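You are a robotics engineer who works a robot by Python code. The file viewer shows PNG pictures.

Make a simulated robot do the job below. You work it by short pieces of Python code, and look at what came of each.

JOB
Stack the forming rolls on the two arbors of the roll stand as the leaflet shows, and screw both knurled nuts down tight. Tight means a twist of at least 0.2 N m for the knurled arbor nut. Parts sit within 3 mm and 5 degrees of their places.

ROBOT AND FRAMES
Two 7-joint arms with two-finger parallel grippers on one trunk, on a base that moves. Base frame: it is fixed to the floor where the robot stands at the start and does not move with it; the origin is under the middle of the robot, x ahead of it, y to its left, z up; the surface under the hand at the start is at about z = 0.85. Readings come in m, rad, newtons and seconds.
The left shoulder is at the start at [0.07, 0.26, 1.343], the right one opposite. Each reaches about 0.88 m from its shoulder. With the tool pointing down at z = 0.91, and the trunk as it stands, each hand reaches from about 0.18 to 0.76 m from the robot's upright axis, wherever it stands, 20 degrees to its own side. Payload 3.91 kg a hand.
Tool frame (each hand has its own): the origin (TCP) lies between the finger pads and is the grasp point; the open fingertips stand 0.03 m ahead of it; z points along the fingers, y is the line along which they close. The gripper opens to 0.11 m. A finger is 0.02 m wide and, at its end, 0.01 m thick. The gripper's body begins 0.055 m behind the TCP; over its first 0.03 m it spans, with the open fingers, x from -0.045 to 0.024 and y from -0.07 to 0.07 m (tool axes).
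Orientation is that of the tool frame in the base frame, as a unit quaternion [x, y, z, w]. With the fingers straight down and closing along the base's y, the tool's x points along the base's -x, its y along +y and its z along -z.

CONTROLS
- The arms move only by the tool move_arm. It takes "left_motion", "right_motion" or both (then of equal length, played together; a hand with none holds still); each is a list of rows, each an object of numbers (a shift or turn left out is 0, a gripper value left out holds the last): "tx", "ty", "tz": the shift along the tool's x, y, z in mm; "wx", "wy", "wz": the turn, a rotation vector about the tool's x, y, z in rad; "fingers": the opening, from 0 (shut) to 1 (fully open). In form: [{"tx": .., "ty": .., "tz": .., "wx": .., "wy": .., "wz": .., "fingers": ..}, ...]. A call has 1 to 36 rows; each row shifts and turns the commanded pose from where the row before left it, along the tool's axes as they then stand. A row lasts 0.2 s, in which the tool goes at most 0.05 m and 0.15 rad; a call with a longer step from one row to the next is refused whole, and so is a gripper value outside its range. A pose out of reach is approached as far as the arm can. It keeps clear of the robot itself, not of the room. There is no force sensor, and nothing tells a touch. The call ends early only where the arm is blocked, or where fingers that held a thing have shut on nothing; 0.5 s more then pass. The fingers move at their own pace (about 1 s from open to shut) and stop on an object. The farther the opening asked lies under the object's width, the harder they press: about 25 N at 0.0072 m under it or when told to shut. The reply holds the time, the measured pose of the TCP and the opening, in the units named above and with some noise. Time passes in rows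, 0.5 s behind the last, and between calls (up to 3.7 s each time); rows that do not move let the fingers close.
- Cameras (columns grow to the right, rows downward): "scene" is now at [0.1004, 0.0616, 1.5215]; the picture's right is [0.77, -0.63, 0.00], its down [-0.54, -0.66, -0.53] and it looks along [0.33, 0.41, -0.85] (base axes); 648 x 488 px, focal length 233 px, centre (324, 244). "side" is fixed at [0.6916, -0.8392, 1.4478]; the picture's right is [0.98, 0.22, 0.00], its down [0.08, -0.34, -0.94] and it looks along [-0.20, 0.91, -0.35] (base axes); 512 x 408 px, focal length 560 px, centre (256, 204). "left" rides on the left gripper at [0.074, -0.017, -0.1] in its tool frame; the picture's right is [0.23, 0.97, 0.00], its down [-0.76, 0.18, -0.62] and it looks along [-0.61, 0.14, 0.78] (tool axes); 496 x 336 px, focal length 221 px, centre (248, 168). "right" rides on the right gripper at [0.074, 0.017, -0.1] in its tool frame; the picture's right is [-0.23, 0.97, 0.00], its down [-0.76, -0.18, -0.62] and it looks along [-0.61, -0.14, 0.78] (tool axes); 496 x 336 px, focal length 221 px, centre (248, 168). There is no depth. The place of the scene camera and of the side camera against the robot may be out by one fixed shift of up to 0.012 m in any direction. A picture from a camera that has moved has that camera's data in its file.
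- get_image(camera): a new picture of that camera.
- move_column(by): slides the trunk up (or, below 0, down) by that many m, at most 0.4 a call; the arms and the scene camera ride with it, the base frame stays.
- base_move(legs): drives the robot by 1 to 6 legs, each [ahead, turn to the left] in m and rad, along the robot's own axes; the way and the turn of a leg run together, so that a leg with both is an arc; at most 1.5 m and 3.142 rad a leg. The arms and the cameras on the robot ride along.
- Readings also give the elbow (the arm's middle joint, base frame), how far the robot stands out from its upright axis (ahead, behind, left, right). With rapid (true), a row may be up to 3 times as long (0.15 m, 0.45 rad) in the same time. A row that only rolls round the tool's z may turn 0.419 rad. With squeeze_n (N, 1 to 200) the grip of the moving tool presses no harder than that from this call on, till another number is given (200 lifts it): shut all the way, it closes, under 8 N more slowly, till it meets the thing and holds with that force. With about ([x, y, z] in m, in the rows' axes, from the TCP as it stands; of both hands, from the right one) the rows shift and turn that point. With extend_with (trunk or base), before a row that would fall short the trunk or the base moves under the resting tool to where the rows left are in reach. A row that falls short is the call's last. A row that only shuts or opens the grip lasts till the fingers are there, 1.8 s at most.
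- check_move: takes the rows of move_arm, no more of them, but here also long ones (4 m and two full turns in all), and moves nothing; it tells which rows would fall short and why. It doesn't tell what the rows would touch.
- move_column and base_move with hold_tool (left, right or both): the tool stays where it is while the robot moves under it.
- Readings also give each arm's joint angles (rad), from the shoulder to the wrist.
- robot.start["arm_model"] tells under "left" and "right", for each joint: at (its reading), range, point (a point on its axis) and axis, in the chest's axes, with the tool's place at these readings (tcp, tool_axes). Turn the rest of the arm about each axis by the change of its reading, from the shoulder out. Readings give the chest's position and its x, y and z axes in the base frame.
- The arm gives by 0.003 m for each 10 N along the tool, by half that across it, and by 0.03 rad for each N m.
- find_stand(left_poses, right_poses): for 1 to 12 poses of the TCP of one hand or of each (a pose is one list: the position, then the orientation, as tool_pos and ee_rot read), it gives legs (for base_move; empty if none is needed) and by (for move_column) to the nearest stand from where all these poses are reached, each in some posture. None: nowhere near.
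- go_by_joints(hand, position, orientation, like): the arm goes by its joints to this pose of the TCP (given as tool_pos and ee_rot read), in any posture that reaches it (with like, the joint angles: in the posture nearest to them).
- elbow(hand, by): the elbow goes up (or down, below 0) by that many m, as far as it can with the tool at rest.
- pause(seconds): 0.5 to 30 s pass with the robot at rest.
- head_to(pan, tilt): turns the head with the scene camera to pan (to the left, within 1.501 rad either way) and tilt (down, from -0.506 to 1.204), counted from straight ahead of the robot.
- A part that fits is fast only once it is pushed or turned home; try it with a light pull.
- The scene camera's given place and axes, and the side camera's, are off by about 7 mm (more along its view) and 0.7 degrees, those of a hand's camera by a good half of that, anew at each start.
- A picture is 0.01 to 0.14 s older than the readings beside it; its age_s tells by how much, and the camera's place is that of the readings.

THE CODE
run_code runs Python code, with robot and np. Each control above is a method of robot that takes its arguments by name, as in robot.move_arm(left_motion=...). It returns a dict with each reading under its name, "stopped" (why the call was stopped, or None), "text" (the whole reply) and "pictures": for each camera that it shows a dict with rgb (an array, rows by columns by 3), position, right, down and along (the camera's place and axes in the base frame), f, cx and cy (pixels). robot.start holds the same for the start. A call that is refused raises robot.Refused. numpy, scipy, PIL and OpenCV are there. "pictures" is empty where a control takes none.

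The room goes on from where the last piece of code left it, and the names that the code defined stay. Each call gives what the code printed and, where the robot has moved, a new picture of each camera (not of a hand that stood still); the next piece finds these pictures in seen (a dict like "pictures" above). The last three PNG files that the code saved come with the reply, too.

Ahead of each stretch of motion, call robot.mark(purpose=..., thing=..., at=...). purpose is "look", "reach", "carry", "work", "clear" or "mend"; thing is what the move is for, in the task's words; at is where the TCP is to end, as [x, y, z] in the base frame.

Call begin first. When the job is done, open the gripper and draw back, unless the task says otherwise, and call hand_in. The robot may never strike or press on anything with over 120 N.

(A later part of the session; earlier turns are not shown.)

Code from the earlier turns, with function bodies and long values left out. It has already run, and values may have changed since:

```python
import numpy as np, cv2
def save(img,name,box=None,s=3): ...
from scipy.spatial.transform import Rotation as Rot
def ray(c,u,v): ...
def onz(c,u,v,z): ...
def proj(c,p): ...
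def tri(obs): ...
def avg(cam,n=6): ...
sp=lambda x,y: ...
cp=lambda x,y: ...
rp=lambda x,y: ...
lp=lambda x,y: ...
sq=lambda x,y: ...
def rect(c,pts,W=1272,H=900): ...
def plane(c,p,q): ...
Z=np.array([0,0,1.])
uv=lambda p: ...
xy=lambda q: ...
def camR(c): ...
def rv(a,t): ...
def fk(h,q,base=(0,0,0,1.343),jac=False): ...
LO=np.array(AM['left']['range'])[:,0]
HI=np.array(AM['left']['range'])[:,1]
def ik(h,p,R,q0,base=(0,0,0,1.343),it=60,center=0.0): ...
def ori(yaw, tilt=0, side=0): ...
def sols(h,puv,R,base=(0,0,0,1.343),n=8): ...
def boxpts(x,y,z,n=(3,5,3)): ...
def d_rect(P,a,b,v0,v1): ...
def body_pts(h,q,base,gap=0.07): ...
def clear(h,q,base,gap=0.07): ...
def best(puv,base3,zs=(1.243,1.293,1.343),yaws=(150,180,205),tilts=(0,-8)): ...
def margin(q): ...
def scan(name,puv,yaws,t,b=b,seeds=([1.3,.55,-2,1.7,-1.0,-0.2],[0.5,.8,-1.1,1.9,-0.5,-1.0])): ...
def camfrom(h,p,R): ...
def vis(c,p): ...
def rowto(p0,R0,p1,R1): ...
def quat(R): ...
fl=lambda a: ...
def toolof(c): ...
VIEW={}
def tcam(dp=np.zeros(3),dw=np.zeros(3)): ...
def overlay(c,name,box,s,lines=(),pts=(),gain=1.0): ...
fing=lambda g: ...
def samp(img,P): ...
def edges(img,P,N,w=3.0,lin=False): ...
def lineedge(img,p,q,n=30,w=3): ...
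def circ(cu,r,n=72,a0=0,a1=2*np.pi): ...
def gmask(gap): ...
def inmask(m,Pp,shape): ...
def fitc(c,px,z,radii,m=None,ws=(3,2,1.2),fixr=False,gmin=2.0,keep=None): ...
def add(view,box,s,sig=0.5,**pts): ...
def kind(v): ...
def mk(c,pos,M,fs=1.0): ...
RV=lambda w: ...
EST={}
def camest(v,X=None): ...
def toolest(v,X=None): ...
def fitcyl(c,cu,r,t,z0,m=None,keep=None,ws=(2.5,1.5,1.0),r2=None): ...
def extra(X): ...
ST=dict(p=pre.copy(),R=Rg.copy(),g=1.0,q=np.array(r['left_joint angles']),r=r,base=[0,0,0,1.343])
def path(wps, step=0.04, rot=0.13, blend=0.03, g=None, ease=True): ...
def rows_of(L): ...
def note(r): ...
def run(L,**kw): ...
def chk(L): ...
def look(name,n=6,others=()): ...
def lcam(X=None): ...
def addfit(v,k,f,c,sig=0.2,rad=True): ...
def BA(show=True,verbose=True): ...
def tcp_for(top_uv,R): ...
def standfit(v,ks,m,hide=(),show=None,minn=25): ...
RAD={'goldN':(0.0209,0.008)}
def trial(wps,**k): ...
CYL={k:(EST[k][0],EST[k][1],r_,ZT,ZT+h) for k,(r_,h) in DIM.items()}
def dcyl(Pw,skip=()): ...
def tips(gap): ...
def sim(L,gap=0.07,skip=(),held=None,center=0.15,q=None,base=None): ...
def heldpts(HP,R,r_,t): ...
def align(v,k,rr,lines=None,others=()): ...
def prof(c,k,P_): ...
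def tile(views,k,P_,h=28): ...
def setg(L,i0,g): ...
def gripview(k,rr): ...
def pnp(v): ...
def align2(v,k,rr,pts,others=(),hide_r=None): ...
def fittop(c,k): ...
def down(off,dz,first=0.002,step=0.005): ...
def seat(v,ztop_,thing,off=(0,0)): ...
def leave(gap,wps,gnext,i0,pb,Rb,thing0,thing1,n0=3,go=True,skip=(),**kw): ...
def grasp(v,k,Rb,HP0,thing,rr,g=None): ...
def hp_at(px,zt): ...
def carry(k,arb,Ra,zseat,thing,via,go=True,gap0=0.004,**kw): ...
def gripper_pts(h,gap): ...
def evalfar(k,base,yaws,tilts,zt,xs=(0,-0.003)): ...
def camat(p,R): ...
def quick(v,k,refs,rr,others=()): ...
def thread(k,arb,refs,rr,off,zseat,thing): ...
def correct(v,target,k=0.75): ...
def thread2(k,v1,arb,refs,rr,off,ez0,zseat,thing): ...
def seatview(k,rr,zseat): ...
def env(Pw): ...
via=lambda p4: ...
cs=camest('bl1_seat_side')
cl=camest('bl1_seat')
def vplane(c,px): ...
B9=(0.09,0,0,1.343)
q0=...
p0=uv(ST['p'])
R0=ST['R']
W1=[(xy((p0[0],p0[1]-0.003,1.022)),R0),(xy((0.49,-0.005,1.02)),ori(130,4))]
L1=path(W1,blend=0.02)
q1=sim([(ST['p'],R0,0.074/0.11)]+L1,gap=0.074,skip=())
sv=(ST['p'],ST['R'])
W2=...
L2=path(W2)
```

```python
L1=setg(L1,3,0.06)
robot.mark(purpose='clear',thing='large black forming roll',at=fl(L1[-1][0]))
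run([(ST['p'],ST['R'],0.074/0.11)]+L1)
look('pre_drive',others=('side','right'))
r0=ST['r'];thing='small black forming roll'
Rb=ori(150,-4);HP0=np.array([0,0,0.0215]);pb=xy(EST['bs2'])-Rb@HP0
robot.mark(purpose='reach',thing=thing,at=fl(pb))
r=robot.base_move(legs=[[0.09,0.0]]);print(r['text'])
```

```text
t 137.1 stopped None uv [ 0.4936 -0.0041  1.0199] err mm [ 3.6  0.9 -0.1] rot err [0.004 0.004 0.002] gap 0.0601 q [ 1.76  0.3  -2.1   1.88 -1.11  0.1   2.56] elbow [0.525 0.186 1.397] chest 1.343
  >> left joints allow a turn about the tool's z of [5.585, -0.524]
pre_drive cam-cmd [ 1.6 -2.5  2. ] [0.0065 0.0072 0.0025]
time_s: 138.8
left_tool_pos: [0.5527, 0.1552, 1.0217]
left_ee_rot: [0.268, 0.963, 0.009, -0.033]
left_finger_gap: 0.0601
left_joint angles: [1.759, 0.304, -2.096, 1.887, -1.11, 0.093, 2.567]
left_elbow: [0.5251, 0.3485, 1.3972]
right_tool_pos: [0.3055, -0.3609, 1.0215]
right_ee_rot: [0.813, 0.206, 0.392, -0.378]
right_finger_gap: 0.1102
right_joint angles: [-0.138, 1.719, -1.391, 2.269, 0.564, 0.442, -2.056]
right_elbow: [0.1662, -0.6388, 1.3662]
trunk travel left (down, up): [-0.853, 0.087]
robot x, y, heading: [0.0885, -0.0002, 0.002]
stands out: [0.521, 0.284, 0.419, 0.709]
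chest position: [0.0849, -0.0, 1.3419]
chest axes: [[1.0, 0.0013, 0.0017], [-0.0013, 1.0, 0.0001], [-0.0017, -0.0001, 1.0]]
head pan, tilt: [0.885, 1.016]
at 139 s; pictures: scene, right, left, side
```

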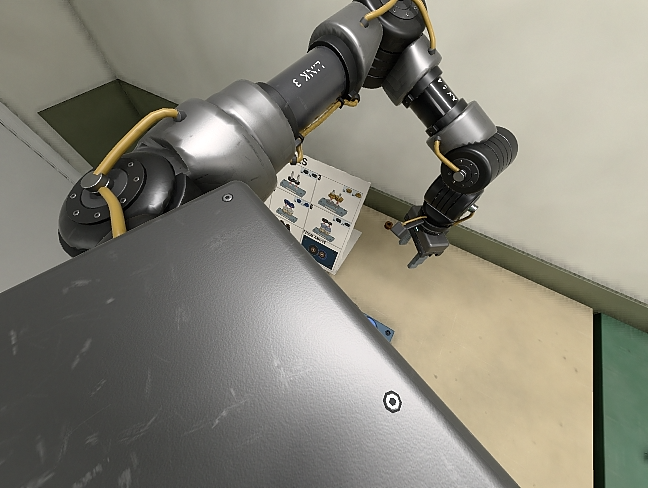

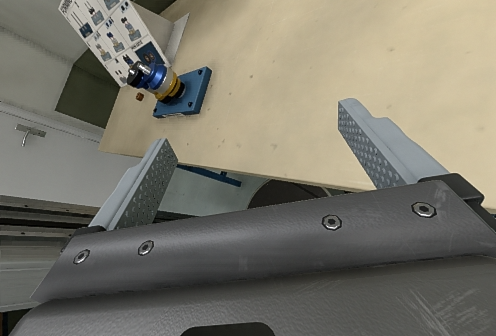

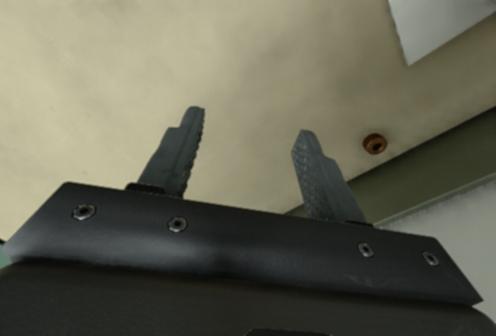

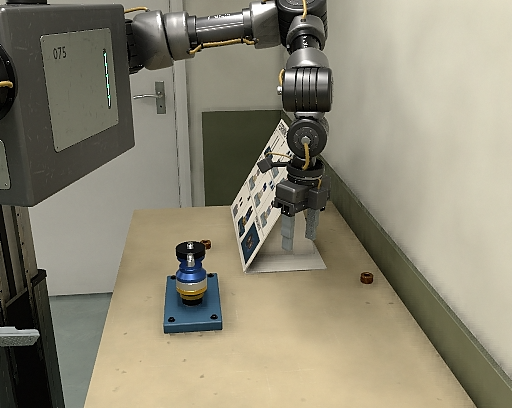

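```python
def rebase(r,name):
    ST['r']=r;ST['q']=np.array(r['left_joint angles'])
    c=look(name,n=10);p,R=VIEW[name]['tool'];cr=avg('right',8)
    d=cr['position']-RIGHT0
    Rr=camR(cr)@RIGHTR0.T;dh=Rot.from_matrix(Rr).as_rotvec()
    print('right cam shift',d,'rot',dh,'tool',uv(p),'read',uv(r['left_tool_pos']))
    return d,dh,p,R
RIGHT0=np.mean([VIEW[k]['position'] for k in ('pre_drive_right','bl1_seat_right')],0);RIGHTR0=camR(VIEW['pre_drive_right'])
d,dh,p,R=rebase(r,'post_drive')
print(uv(ST['p']+d*[1,1,0]),Rot.from_matrix(ST['R'].T@R).as_rotvec())
c=camest('post_drive')
f=fitc(c,proj(c,xy(EST['nut2'])),EST['nut2'][2],(0.0134,0.0062));print((f['cu']-EST['nut2'])*1000,f['r'],f['rms'])
overlay(c,'a.png',(330,100,420,190),8,[proj(c,circ(EST['nut2'],r_,73,0,6.37)) for r_ in (0.0134,0.0062)],gain=1.5)
```

```text
post_drive cam-cmd [ 84.2 -28.    0.8] [ 0.0003 -0.0003  0.0003]
right cam shift [0.0861 0.0009 0.0005] rot [ 0.0006 -0.0033  0.0018] tool [ 0.5742 -0.033   1.0208] read [ 0.5731 -0.0332  1.0217]
[ 0.5717 -0.0322  1.02  ] [ 0.0003 -0.0003  0.0003]
[-1.1102  1.0237  0.    ] [0.0136 0.0055] 0.23326458118000676
at 139 s; pictures: a.png
```

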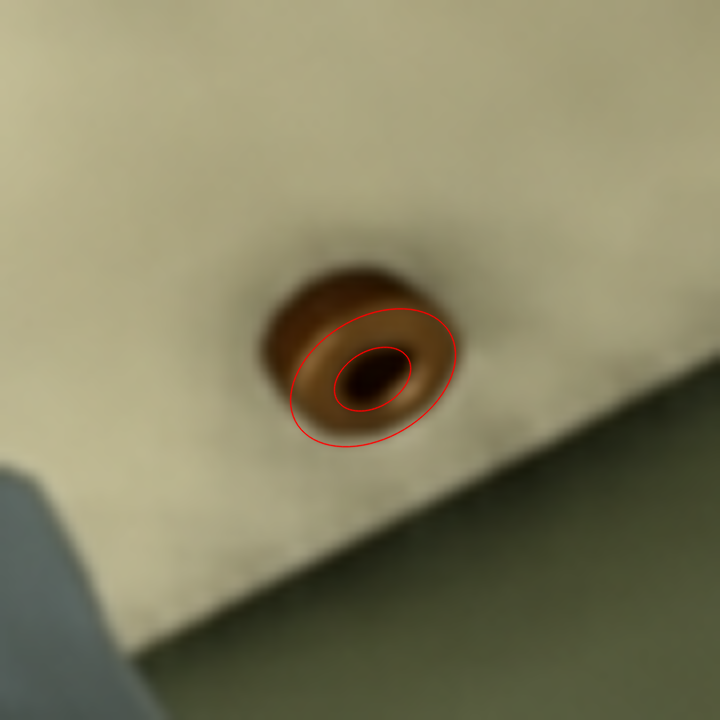

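```python
ST['p']=ST['p']+[0.087,0,0];ST['base']=[0.086,0,0,1.3425]
W2=[(xy((0.680,-0.022,0.975)),ori(152,0)),(xy((0.726,0.04,0.955)),ori(156,-1.5))]
L2=path(W2);q2=sim(L2,gap=0.06);t=chk(L2);print(t)
sv=(ST['p'],ST['R']);ST['p'],ST['R']=W2[-1]
W3=[(xy((0.730,0.12,0.955)),ori(150,-1.5)),(xy((0.730,0.44,0.955)),ori(150,-2)),(xy((0.729,0.505,0.93)),ori(150,-4))]
L3=path(W3);sim(L3,gap=0.06,q=q2);ST['p'],ST['R']=sv
print(chk(L2+L3+[(pb,Rb,None)]))
if t=='every row is in reach':
    run(L2);c=look('entry2',others=('side',))
    print(clear('left',ST['q'],ST['base'],0.06),uv(fk('left',ST['q'],ST['base'])[0]))
```

```text
min grip-leaf, grip-wall, arm-leaf, arm-wall, margin, ok [0.054 0.029 0.073 0.033 0.36  1.   ] at [5 5 5 5 0 0] of 6 q end [ 1.58  0.47 -2.08  1.37 -1.05  0.08  2.41] {}
every row is in reach
min grip-leaf, grip-wall, arm-leaf, arm-wall, margin, ok [0.017 0.026 0.034 0.028 0.406 1.   ] at [ 1  3 12  2  0  0] of 13 q end [ 1.39  1.17 -2.01  0.9  -0.96  0.33  1.24] {}
every row is in reach
t 140.5 stopped None uv [0.7262 0.0375 0.9554] err mm [ 0.2 -2.5  0.4] rot err [-0.003  0.002  0.003] gap 0.0601 q [ 1.61  0.45 -2.16  1.38 -0.99  0.12  2.45] elbow [0.614 0.213 1.34 ] chest 1.3436
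  >> left joints allow a turn about the tool's z of [5.585, -0.698]
entry2 cam-cmd [ 1.5 -2.7 -0.2] [0.0008 0.0026 0.0025]
[0.0568 0.0309 0.0742 0.0337] [0.7244 0.0367 0.9546]
at 141 s; pictures: scene, left, side
```

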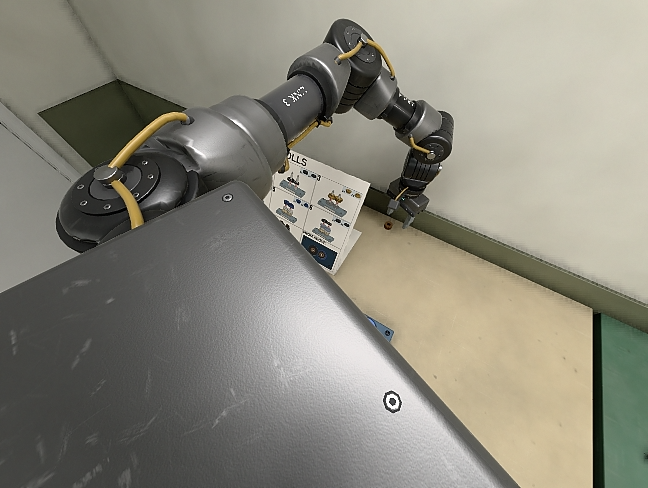

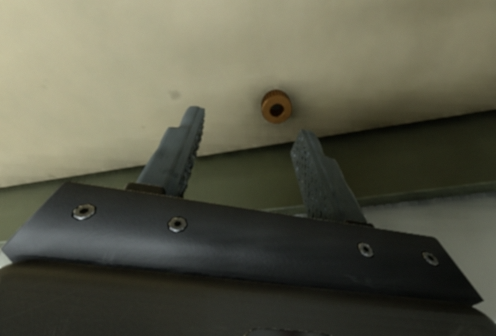

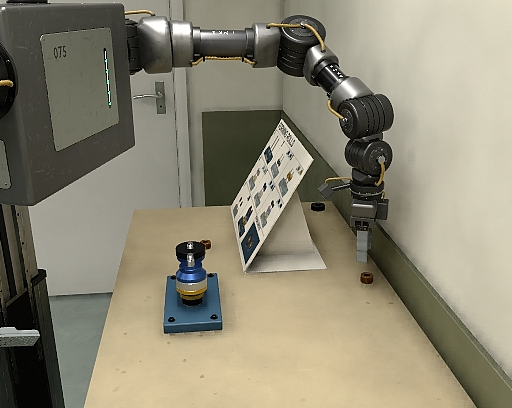

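```python
cs=camest('entry2_side');vc=uv(camest('entry2')['position'])[1];print(vc)
Ls=[proj(cs,np.array([xy((a[0],v_,a[1])) for a in seg])) for seg,v_ in (([(0.479,0.85),(0.634,1.116)],vc),([(0.667,0.85),(0.603,1.06)],vc),([(0.793,0.85),(0.793,0.94),(0.805,0.94),(0.805,1.3)],0.04))]
overlay(cs,'a.png',(260,80,440,300),5,Ls,gain=1.3)
W3=[(xy((0.732,0.10,0.952)),ori(150,-2)),(xy((0.731,0.44,0.952)),ori(150,-2)),(xy((0.729,0.505,0.93)),ori(150,-4))]
L3=path(W3);q3=sim(L3,gap=0.06);sim([(pb+0.02*Z,Rb,None),(pb,Rb,None)],gap=0.06,q=q3,skip=('bs2',))
```

```text
0.04960291341751809
min grip-leaf, grip-wall, arm-leaf, arm-wall, margin, ok [0.02  0.024 0.034 0.028 0.418 1.   ] at [ 1  2 12  2  1  0] of 13 q end [ 1.39  1.17 -2.03  0.9  -0.95  0.33  1.24] {}
min grip-leaf, grip-wall, arm-leaf, arm-wall, margin, ok [0.032 0.017 0.014 0.033 0.557 1.   ] at [1 1 1 0 0 0] of 2 q end [ 1.22  1.07 -1.99  0.73 -0.86  0.41  1.23] {}
at 141 s; pictures: a.png
```

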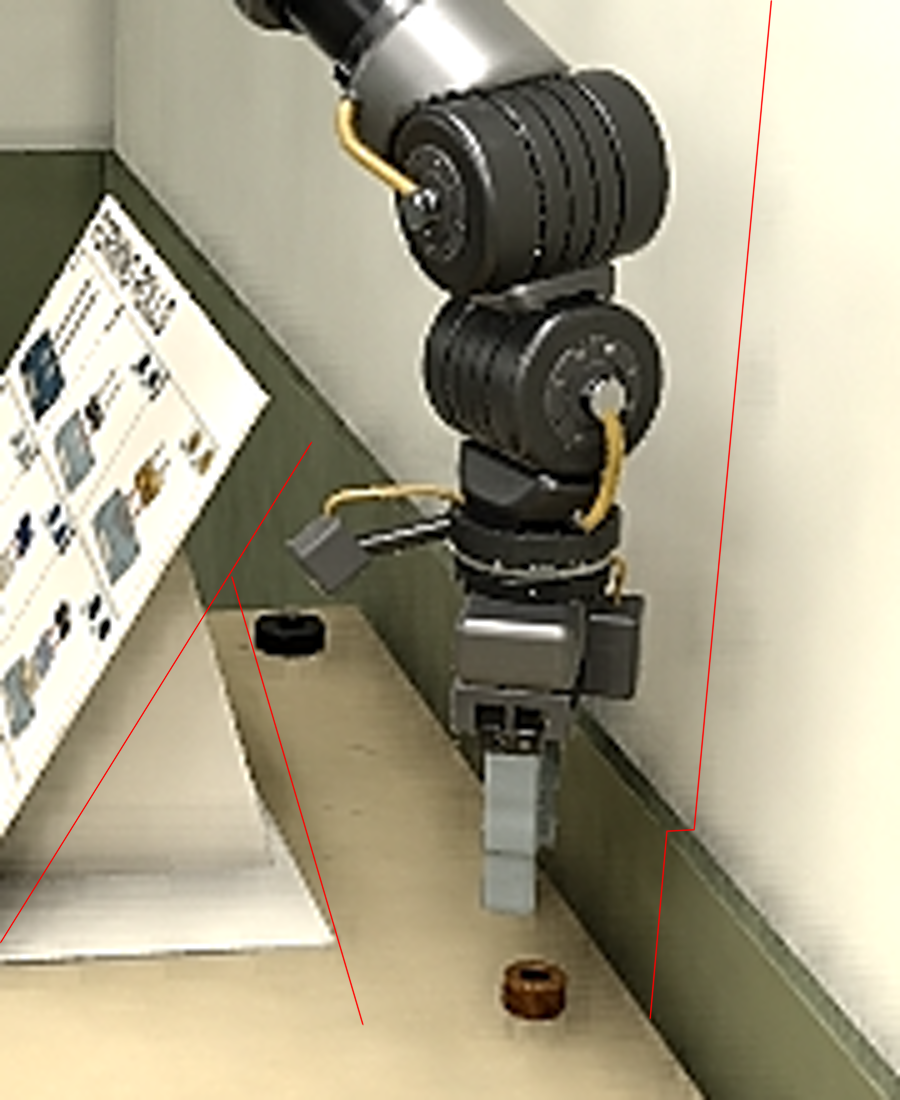

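```python
L3=path(W3,step=0.035);print(chk(L3+[(pb,Rb,None)]))
run(L3);c=look('bs2_pre',others=('side',))
print(clear('left',ST['q'],ST['base'],0.06))
RAD['bs2']=(0.0206,)
f=fitc(c,proj(c,xy(EST['bs2'])),EST['bs2'][2],(0.0206,),gmask(0.06),ws=(6,4,2,1.2));print((f['cu']-EST['bs2'])*1000,f['r'],f['rms'],f['n'])
overlay(c,'a.png',(150,0,360,210),5,f['lines'],gain=1.3)
overlay(camest('bs2_pre_side'),'b.png',(220,20,400,240),5,gain=1.3)
```

```text
every row is in reach
t 144.2 stopped None uv [0.7303 0.505  0.9299] err mm [ 1.3 -0.  -0.1] rot err [-0.002  0.004  0.004] gap 0.0601 q [ 1.45  1.16 -2.14  0.92 -0.91  0.36  1.28] elbow [0.508 0.457 1.304] chest 1.3414
  >> left joints allow a turn about the tool's z of [4.363, -1.92]
bs2_pre cam-cmd [ 2.2  0.8 -0.7] [-0.0004  0.0034  0.0053]
[0.0294 0.0282 0.0345 0.0355]
[0.1176 5.6307 0.    ] [0.0222] 0.32443472361097125 [72]
at 144 s; pictures: scene, left, side, a.png, b.png
```

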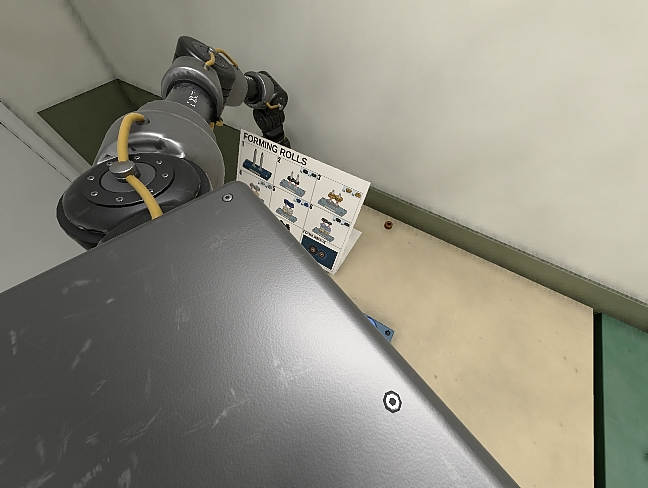

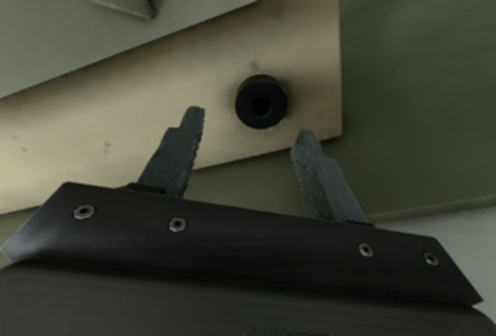

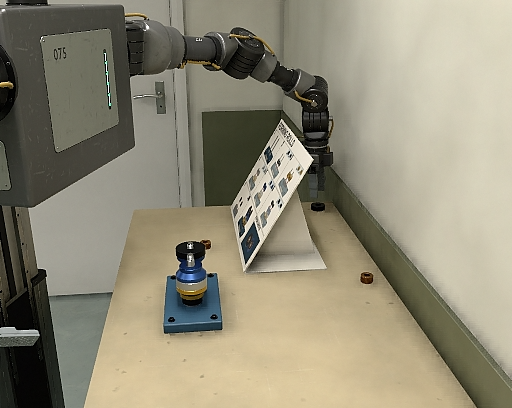

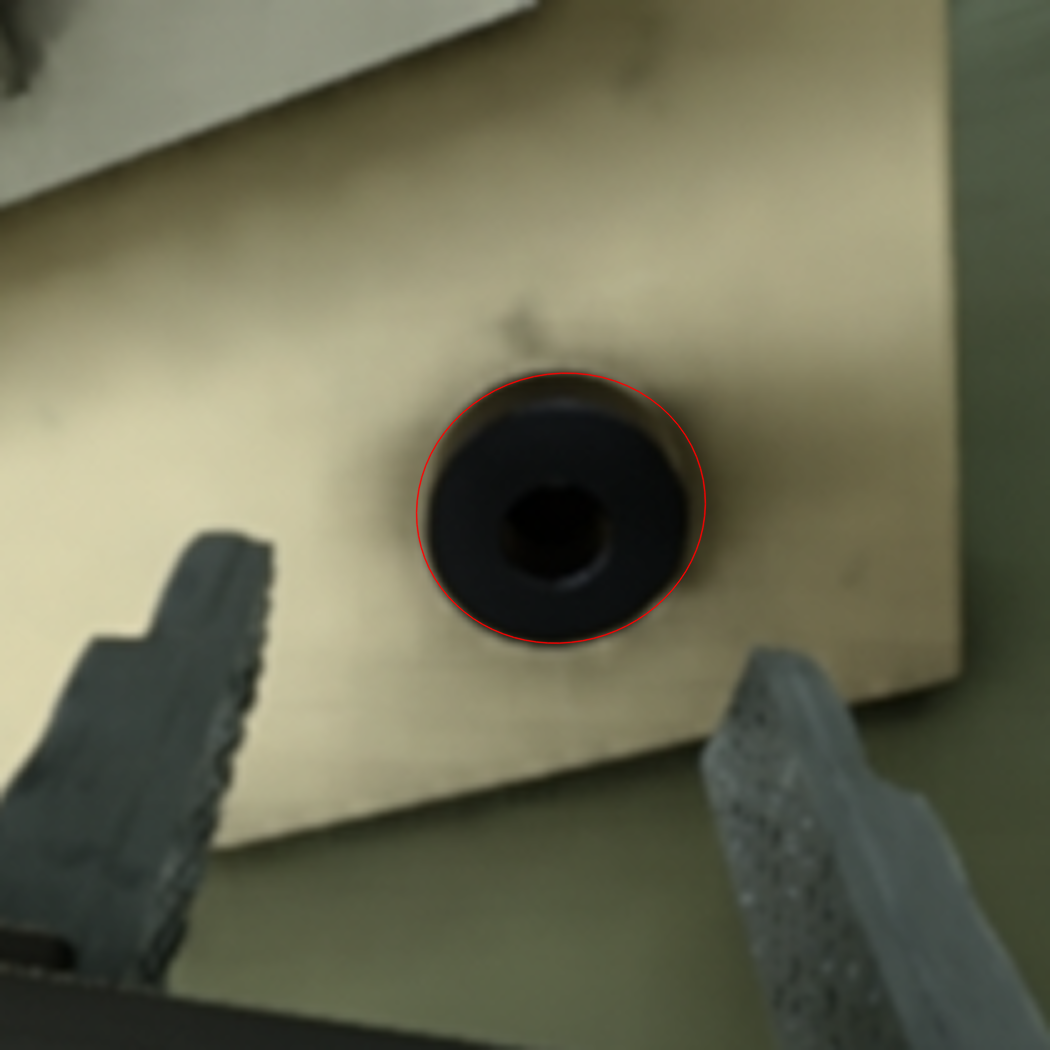

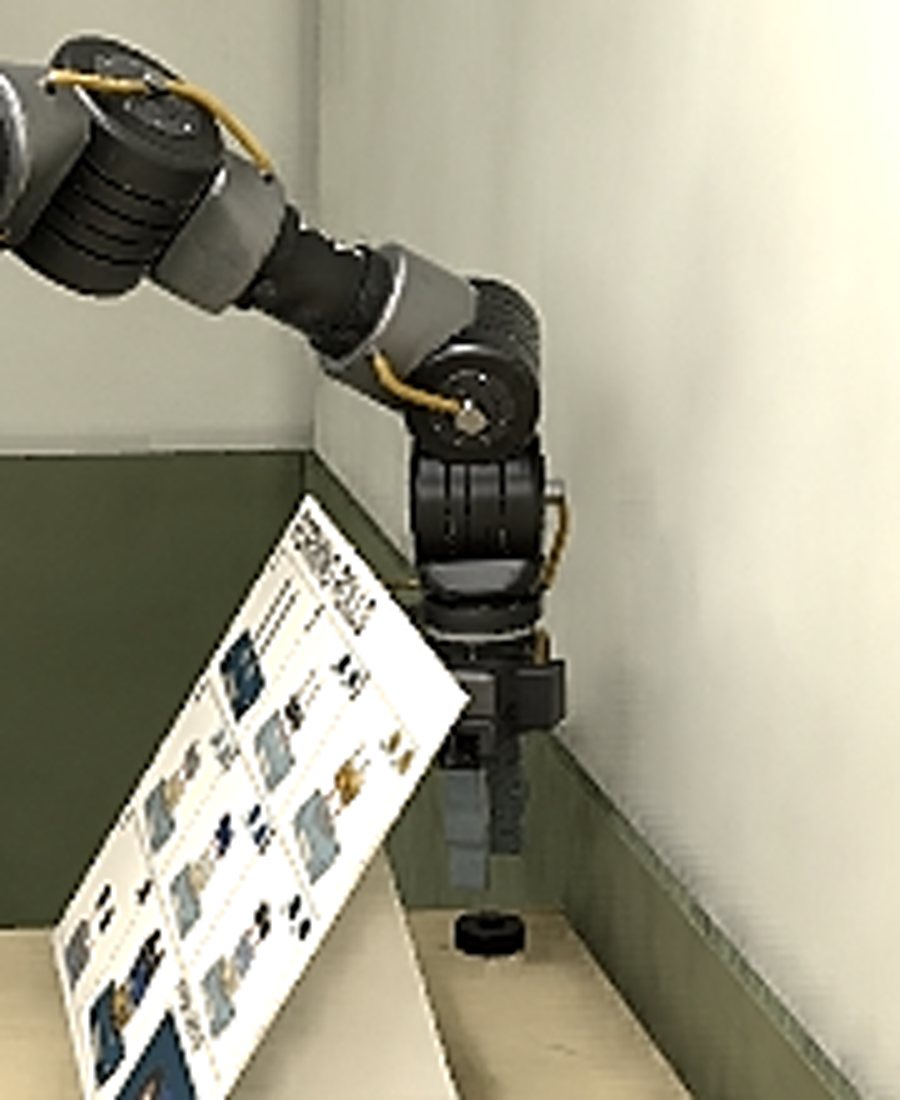

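```python
f=fitc(c,(261.3,106.5),EST['bs2'][2],(0.0206,0.0086),gmask(0.06),keep=lambda Pp,i:(Pp[:,1]>103)|(i==1),gmin=1.0);print((f['cu']-EST['bs2'])*1000,f['r'],f['rms'],f['n'])
overlay(c,'a.png',(220,60,305,145),10,f['lines']+[proj(c,circ(f['cu']-[0,0,0.013],0.0206,73,0,6.37))],gain=2.5)
EST['bs2']=f['cu'].copy();CYL['bs2']=(*EST['bs2'][:2],0.0207,0.85,0.863)
pb=xy(EST['bs2'])-Rb@HP0;print(uv(pb))
sim(path([(pb+0.013*Z,Rb),(pb,Rb)],step=0.014,blend=0.005),gap=0.06)
```

```text
[2.0376 4.4421 0.    ] [0.0206 0.008 ] 0.1813697032050855 [40, 72]
[0.7341 0.5128 0.8842]
min grip-leaf, grip-wall, arm-leaf, arm-wall, margin, ok [0.032 0.015 0.014 0.031 0.47  1.   ] at [0 4 4 3 0 0] of 5 q end [ 1.23  1.06 -2.    0.69 -0.86  0.44  1.22] {'bs2': 0.009}
at 144 s; pictures: a.png
```

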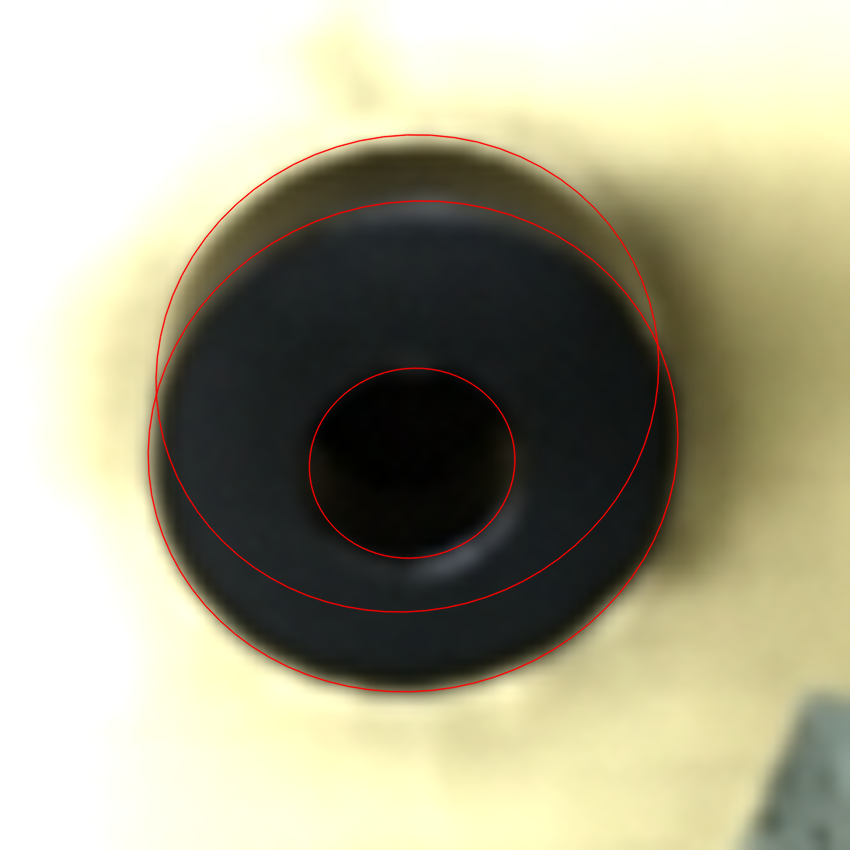

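```python
hp,f,f2=grasp('bs2_pre','bs2',Rb,HP0,thing,(0.0206,0.0086))
print(clear('left',ST['q'],ST['base'],0.042))
```

```text
t 146.7 stopped None uv [0.7377 0.5116 0.8843] err mm [ 4.9 -0.9 -0.2] rot err [-0.     0.002  0.002] gap 0.0405 q [ 1.27  1.06 -2.12  0.73 -0.79  0.48  1.29] elbow [0.524 0.432 1.262] chest 1.3414
  >> left joints allow a turn about the tool's z of [4.538, -2.269]
bs2_grip cam-cmd [ 5.7 -1.3  0.4] [0.0019 0.004  0.0055]
[0.7383 0.5114 0.8628] was [0.7354 0.512  0.8628] [0.0204 0.008 ] [251.7299 137.0839] [47, 72] 0.1736637758873429
hole [251.4201 136.8672] [0.0081] 0.07439144902488211
in tool [0.0013 0.0002 0.0218]
[0.0396 0.0137 0.0131 0.03  ]
at 147 s; pictures: scene, left, side, a.png
```

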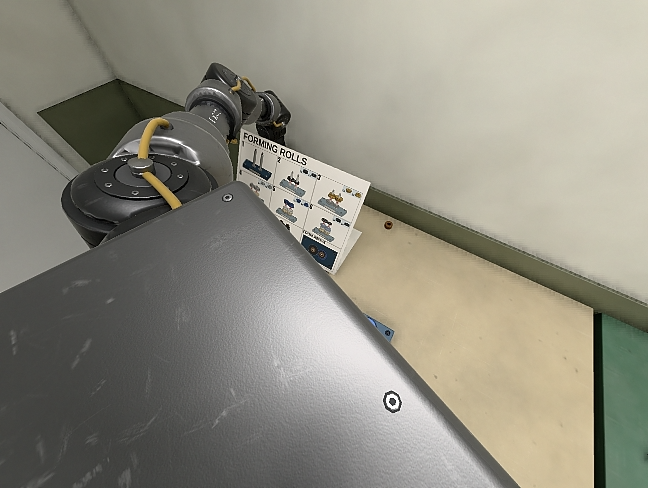

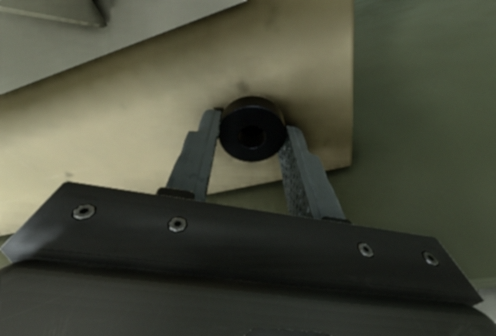

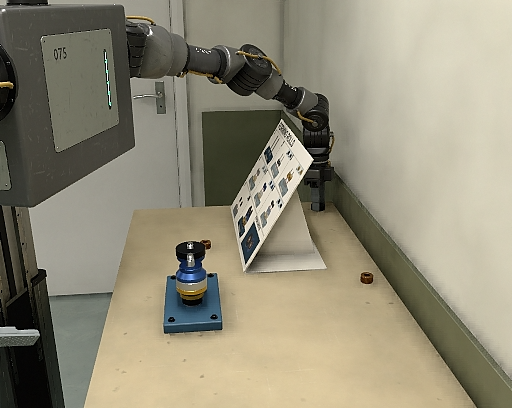

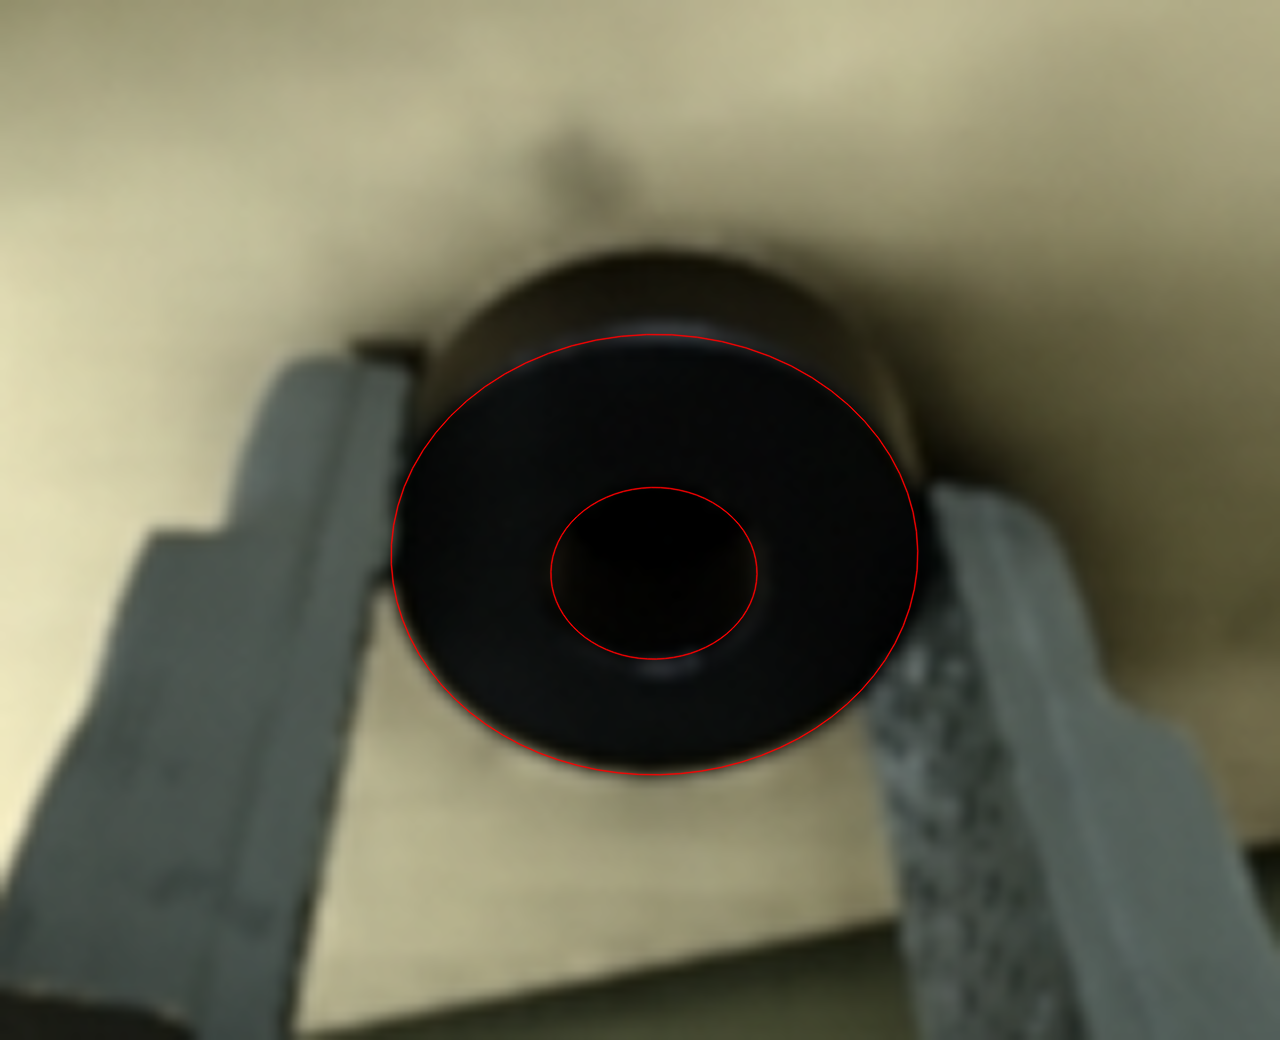

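```python
HP=hp_at((f['px']+f2['px'])/2,0.0217);TH=0.013;HELD=heldpts(HP,Rb,0.0207,TH);print(HP,LO,HI)
def tryp(p,R,base,q0):
    q,ok=ik('left',p,R,q0,base,it=60,center=0.15);return (ok,round(float(margin(q)),2),q.round(2))
for bx,cz in [(0.086,1.343),(0.086,1.42),(0.05,1.343),(0.04,1.343),(0.03,1.343),(0.02,1.343),(0.0,1.343)]:
    b=(bx,0,0,cz);print(bx,cz)
    qa=[1.7,0.1,-2.1,2.2,-1.2,0,2.4]
    print('  arbR bs2',tryp(xy((.3637,-.0248,1.03)),ori(90,-4),b,qa))
    print('  arbR nut',tryp(xy((.3637,-.0248,1.03)),ori(90,0),b,qa))
    print('  arbL nut',tryp(xy((.3637,.0274,1.03)),ori(90,0),b,qa))
    print('  nut1',tryp(xy((.3974,.279,0.885)),ori(90,0),b,qa))
    print('  nut2',evalfar('nut2',b,(160,170,180),(0,),0.0195,(0,))[:2])
```

```text
[0.0015 0.     0.0217] [-1.1519 -0.4014 -2.5656  0.0349 -1.4661 -2.0071 -3.002 ] [2.9671 2.5656 2.5656 2.5133 1.4661 2.0071 3.002 ]
0.086 1.343
  arbR bs2 (False, 0.03, array([ 1.84, -0.08, -2.16,  2.48, -0.96, -0.39,  2.78]))
  arbR nut (False, 0.03, array([ 1.84, -0.1 , -2.13,  2.48, -0.99, -0.29,  2.79]))
  arbL nut (False, 0.03, array([ 1.87, -0.05, -2.26,  2.48, -0.93, -0.43,  2.8 ]))
  nut1 (True, 0.15, array([ 0.85,  1.3 , -1.79,  2.36, -0.95, -0.76,  1.17]))
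  nut2 [(0.0068, 160, 0, 0, array([0.082, 0.007, 0.039, 0.008]), array([ 1.33,  0.45, -1.84,  1.04, -1.14, -0.  ,  2.18])), (0.0067, 170, 0, 0, array([0.077, 0.007, 0.037, 0.007]), array([ 1.31,  0.45, -1.81,  1.03, -1.16, -0.03,  2.33]))]
0.086 1.42
  arbR bs2 (True, 0.11, array([ 1.55, -0.03, -2.22,  2.4 , -1.07, -0.54,  2.64]))
  arbR nut (True, 0.14, array([ 1.56, -0.07, -2.21,  2.37, -1.1 , -0.45,  2.66]))
  arbL nut (False, 0.03, array([ 1.57, -0.02, -2.33,  2.48, -1.05, -0.58,  2.68]))
  nut1 (True, 0.39, array([ 0.57,  1.21, -1.67,  2.12, -0.69, -0.76,  0.89]))
  nut2 [(0.0068, 160, 0, 0, array([0.082, 0.007, 0.043, 0.008]), array([ 1.17,  0.33, -1.81,  0.73, -1.04,  0.01,  2.  ])), (0.0068, 170, 0, 0, array([0.077, 0.007, 0.042, 0.007]), array([ 1.15,  0.33, -1.76,  0.71, -1.06, -0.02,  2.14]))]
0.05 1.343
  arbR bs2 (True, 0.05, array([ 1.81,  0.05, -2.11,  2.46, -1.  , -0.3 ,  2.6 ]))
  arbR nut (True, 0.09, array([ 1.81,  0.01, -2.1 ,  2.43, -1.03, -0.21,  2.62]))
  arbL nut (False, 0.03, array([ 1.84,  0.08, -2.21,  2.48, -0.98, -0.33,  2.62]))
  nut1 (True, 0.21, array([ 0.97,  1.25, -1.83,  2.3 , -1.01, -0.67,  1.22]))
  nut2 [(0.0071, 180, 0, 0, array([0.07 , 0.007, 0.027, 0.008]), array([ 1.31,  0.32, -1.81,  0.71, -1.17,  0.08,  2.34])), (0.0068, 160, 0, 0, array([0.082, 0.007, 0.03 , 0.008]), array([ 1.33,  0.32, -1.9 ,  0.74, -1.13,  0.13,  2.05]))]
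0.04 1.343
  arbR bs2 (True, 0.08, array([ 1.8 ,  0.07, -2.1 ,  2.43, -1.01, -0.28,  2.56]))
  arbR nut (True, 0.12, array([ 1.81,  0.04, -2.1 ,  2.4 , -1.04, -0.19,  2.57]))
  arbL nut (False, 0.03, array([ 1.84,  0.11, -2.2 ,  2.48, -0.99, -0.3 ,  2.58]))
  nut1 (True, 0.23, array([ 1.  ,  1.23, -1.83,  2.29, -1.02, -0.65,  1.22]))
  nut2 [(0.0071, 180, 0, 0, array([0.07 , 0.007, 0.027, 0.008]), array([ 1.31,  0.26, -1.88,  0.59, -1.15,  0.16,  2.31])), (0.0068, 160, 0, 0, array([0.082, 0.007, 0.03 , 0.008]), array([ 1.34,  0.26, -1.96,  0.64, -1.11,  0.21,  2.02]))]
0.03 1.343
  arbR bs2 (True, 0.11, array([ 1.79,  0.1 , -2.09,  2.4 , -1.02, -0.25,  2.51]))
  arbR nut (True, 0.15, array([ 1.81,  0.06, -2.09,  2.37, -1.04, -0.17,  2.53]))
  arbL nut (False, 0.03, array([ 1.83,  0.14, -2.18,  2.48, -1.  , -0.27,  2.53]))
  nut1 (True, 0.25, array([ 1.03,  1.22, -1.84,  2.27, -1.03, -0.62,  1.23]))
  nut2 [(0.0072, 180, 0, 0, array([0.07 , 0.007, 0.03 , 0.008]), array([ 1.33,  0.19, -2.05,  0.49, -1.09,  0.32,  2.34])), (0.0068, 160, 0, 0, array([0.082, 0.007, 0.03 , 0.008]), array([ 1.34,  0.2 , -2.1 ,  0.53, -1.06,  0.35,  2.04]))]
0.02 1.343
  arbR bs2 (True, 0.14, array([ 1.79,  0.12, -2.08,  2.37, -1.03, -0.23,  2.47]))
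  arbR nut (True, 0.18, array([ 1.8 ,  0.08, -2.08,  2.34, -1.05, -0.16,  2.49]))
  arbL nut (True, 0.04, array([ 1.82,  0.17, -2.17,  2.47, -1.02, -0.25,  2.49]))
  nut1 (True, 0.27, array([ 1.05,  1.2 , -1.85,  2.24, -1.03, -0.6 ,  1.23]))
  nut2 [(0.0072, 180, 0, 0, array([0.07 , 0.007, 0.03 , 0.008]), array([ 1.35,  0.14, -2.29,  0.46, -0.97,  0.53,  2.47])), (0.0068, 160, 0, 0, array([0.082, 0.007, 0.03 , 0.008]), array([ 1.36,  0.15, -2.31,  0.48, -0.95,  0.53,  2.15]))]
0.0 1.343
  arbR bs2 (True, 0.2, array([ 1.78,  0.16, -2.06,  2.31, -1.04, -0.19,  2.38]))
  arbR nut (True, 0.24, array([ 1.8 ,  0.12, -2.07,  2.28, -1.06, -0.12,  2.4 ]))
  arbL nut (True, 0.1, array([ 1.81,  0.22, -2.14,  2.41, -1.04, -0.2 ,  2.4 ]))
  nut1 (True, 0.31, array([ 1.1 ,  1.18, -1.86,  2.2 , -1.04, -0.56,  1.23]))
  nut2 []
at 147 s; pictures: none, as the robot has not moved
```

```python
Ra=ori(88,-4)
p5=tcp_for((*EST['topR'][:2],0.9658),Ra)
W4=[(xy((0.729,0.508,0.935)),ori(150,-3.5)),(xy((0.730,0.44,0.952)),ori(150,-2)),(xy((0.731,0.06,0.952)),ori(150,-2)),(xy((0.675,-0.025,0.978)),ori(146,-2)),(xy((0.52,-0.055,1.032)),ori(108,-4))]
L4=path(W4,step=0.036,blend=0.03);sim(L4,gap=0.041,held=HELD,skip=('bs2',));t=chk(L4);print(t,len(L4))
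out=[]
q=ST['q']
for p_,R_,_ in L4:
    q,ok=ik('left',p_,R_,q,ST['base'],it=15,center=0.15);out.append(clear('left',q,ST['base'],0.041).min())
print(np.round(out,3))
if t=='every row is in reach' and min(out[1:])>0.015:
    robot.mark(purpose='carry',thing=thing,at=fl(p5));run(L4);look('pre_drive2',others=('side','right'))
```

```text
min grip-leaf, grip-wall, arm-leaf, arm-wall, margin, ok [0.02  0.025 0.029 0.027 0.21  1.   ] at [ 4 12  0 12 16  0] of 23 q end [ 1.7   0.32 -1.93  2.11 -1.18 -0.11  2.41] {}
every row is in reach 23
[0.026 0.028 0.022 0.02  0.02  0.02  0.02  0.02  0.02  0.02  0.02  0.02  0.02  0.024 0.036 0.055 0.075 0.097 0.099 0.105 0.117 0.131 0.134]
t 151.8 stopped None uv [ 0.5237 -0.0557  1.0326] err mm [ 3.7 -0.7  0.6] rot err [-0.002 -0.003  0.005] gap 0.0405 q [ 1.64  0.33 -1.87  2.1  -1.25 -0.14  2.38] elbow [0.613 0.166 1.367] chest 1.3475
  >> left joints allow a turn about the tool's z of [5.411, -0.524]
pre_drive2 cam-cmd [2.3 0.  1.1] [-0.0027 -0.0017  0.0085]
at 152 s; pictures: scene, left, side
```

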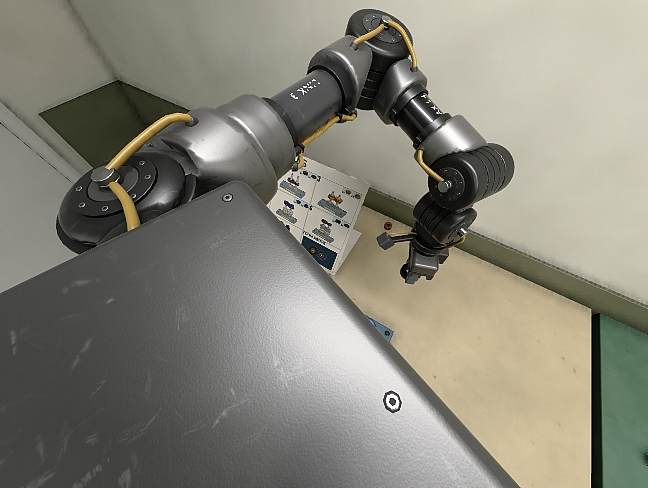

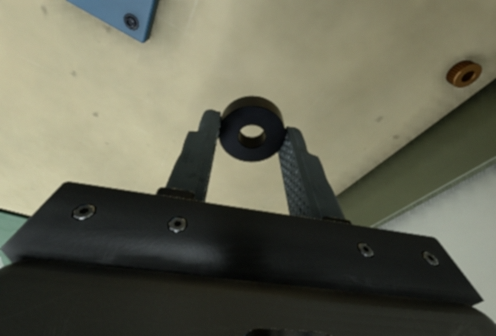

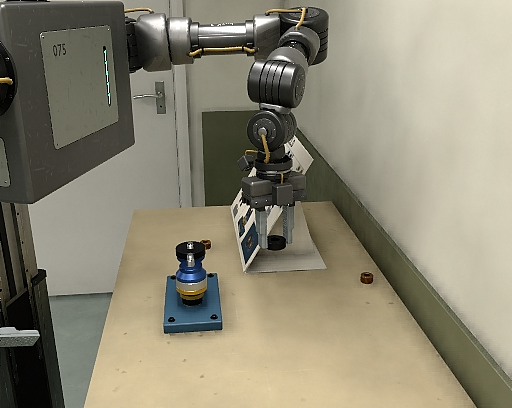

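```python
RIGHT0=VIEW['pre_drive2_right']['position'];RIGHTR0=camR(VIEW['pre_drive2_right'])
r=robot.base_move(legs=[[-0.059,0.0]]);print({k:r[k] for k in ('stopped','robot x, y, heading','chest position','chest axes')})
d,dh,p,R=rebase(r,'post_drive2')
print(uv(ST['p']+d*[1,1,0]),Rot.from_matrix(ST['R'].T@R).as_rotvec())
c=camest('post_drive2');p,R=toolest('post_drive2')
f=fitc(c,proj(lcam(),HP),(p+R@HP)[2],(0.0206,0.0086),gmask(0.0405),keep=lambda Pp,i:Pp[:,1]>138,gmin=1.0);print(f['px'],proj(lcam(),HP),f['r'],f['rms'])
overlay(c,'a.png',(170,65,330,195),8,[proj(c,circ(uv(p+R@HP)-[0,0,dz],r_,73,0,6.37)) for r_ in (0.0206,0.0084) for dz in (0,0.013)],gain=1.4)
```

```text
{'stopped': None, 'robot x, y, heading': [0.0281, 0.0009, 0.001], 'chest position': [0.0304, -0.0008, 1.3475], 'chest axes': [[1.0, 0.0013, -0.002], [-0.0013, 1.0, 0.0003], [0.002, -0.0003, 1.0]]}
post_drive2 cam-cmd [-51.   19.1   0. ] [-0.0003 -0.0012  0.0049]
right cam shift [-0.0574 -0.0005 -0.0014] rot [ 0.001   0.0002 -0.0006] tool [ 0.469  -0.0359  1.032 ] read [ 0.4675 -0.0355  1.0319]
[ 0.4656 -0.0368  1.032 ] [-0.0003 -0.0012  0.0049]
[251.6301 137.3554] [251.575  136.9755] [0.0203 0.0089] 0.08832297098843107
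at 153 s; pictures: scene, right, left, side, a.png
```

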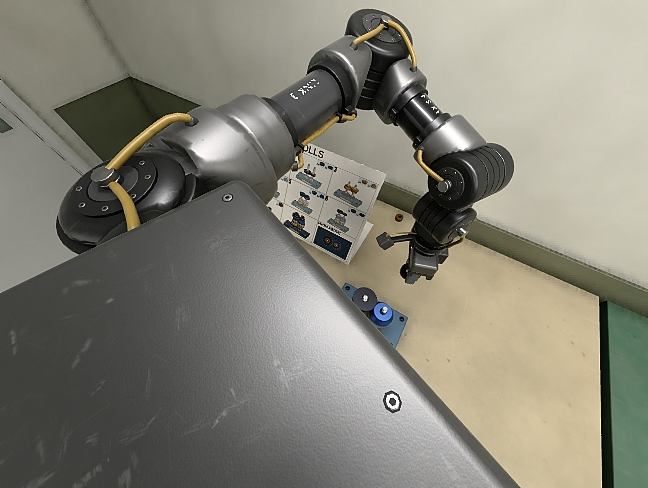

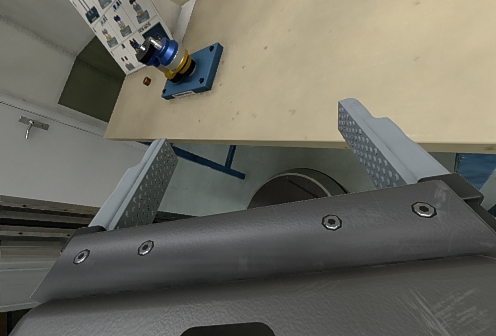

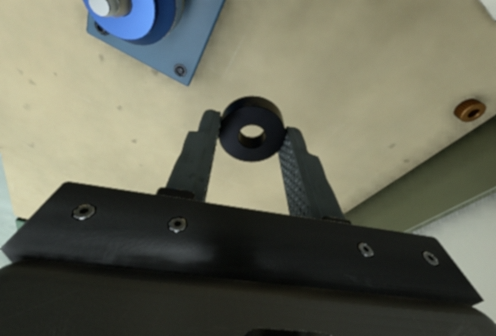

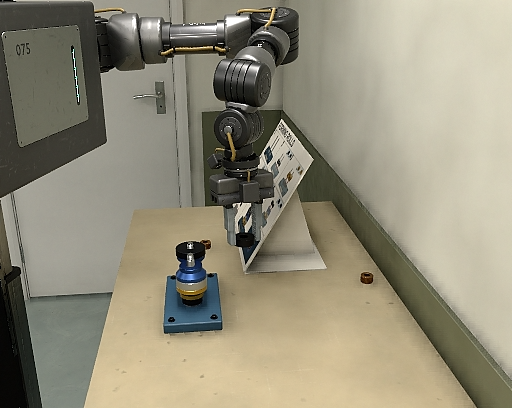

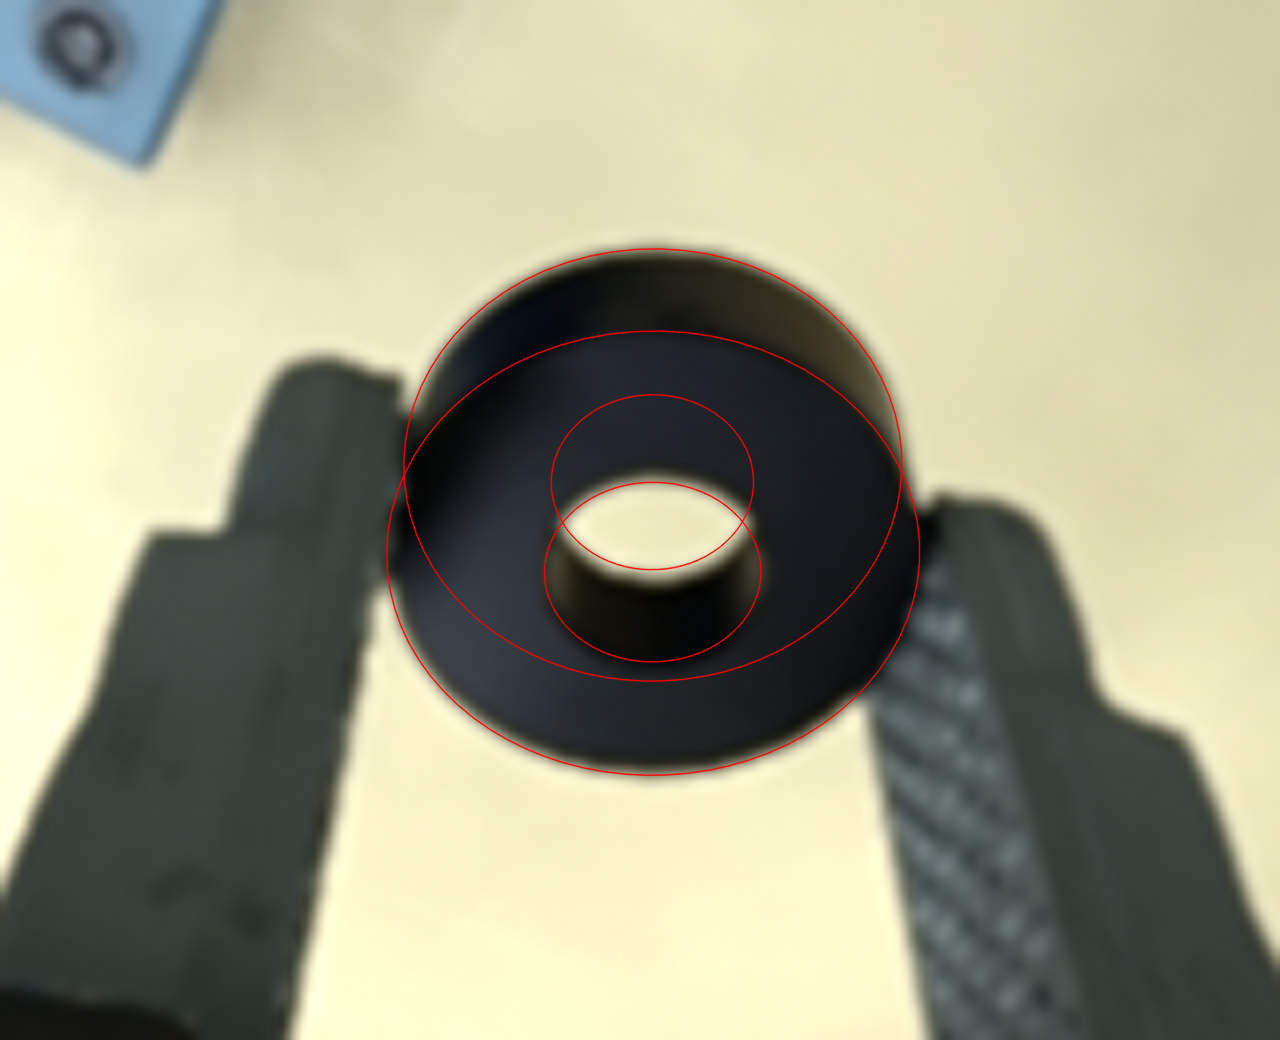

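```python
ST['p']=ST['p']+[-0.056,0,0];ST['base']=[0.029,0,0,1.3475]
if carry('bs2','topR',Ra,0.9658,thing,lambda p4:[],gap0=0.005,blend=0.02):
    off,ez=quick('bs2_above','topR',['topL'],(0.0206,0.0086))
```

```text
min grip-leaf, grip-wall, arm-leaf, arm-wall, margin, ok [0.153 0.292 0.2   0.187 0.116 1.   ] at [0 0 0 0 3 0] of 5 q end [ 1.69  0.13 -2.04  2.37 -1.12 -0.29  2.45] {'bl1': 0.016, 'arbL': 0.024, 'arbR': 0.013}
min grip-leaf, grip-wall, arm-leaf, arm-wall, margin, ok [0.189 0.381 0.194 0.199 0.156 1.   ] at [2 2 2 2 0 0] of 3 q end [ 1.63  0.12 -2.11  2.32 -1.08 -0.35  2.39] {'bl1': 0.001, 'silL': 0.025, 'blueN': -0.0, 'blueW': 0.003, 'arbL': 0.023, 'arbR': 0.012, 'blueNb': 0.017}
every row is in reach 5
t 154.9 stopped None uv [ 0.3624 -0.0219  1.019 ] err mm [-0.2  2.8  2.5] rot err [-0.004  0.003  0.006] gap 0.0405 q [ 1.62  0.16 -1.95  2.39 -1.23 -0.29  2.46] elbow [0.544 0.12  1.358] chest 1.3487
  >> left joints allow a turn about the tool's z of [5.411, -0.524]
bs2_above cam-cmd [-1.3  3.2  2.3] [-0.0047  0.0009  0.0053]
   topL d mm [-0.6  0.1] r [5.5] 0.16 [59]
pnp ['topL'] [ 1.1  0.1  0.1  0.  -0.1 -0.1] cost 0.8 est-cmd [-0.3  3.   2.4]
offset [  1.1426  -2.9927 -20.1389]
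at 155 s; pictures: scene, left, side, a.png
```

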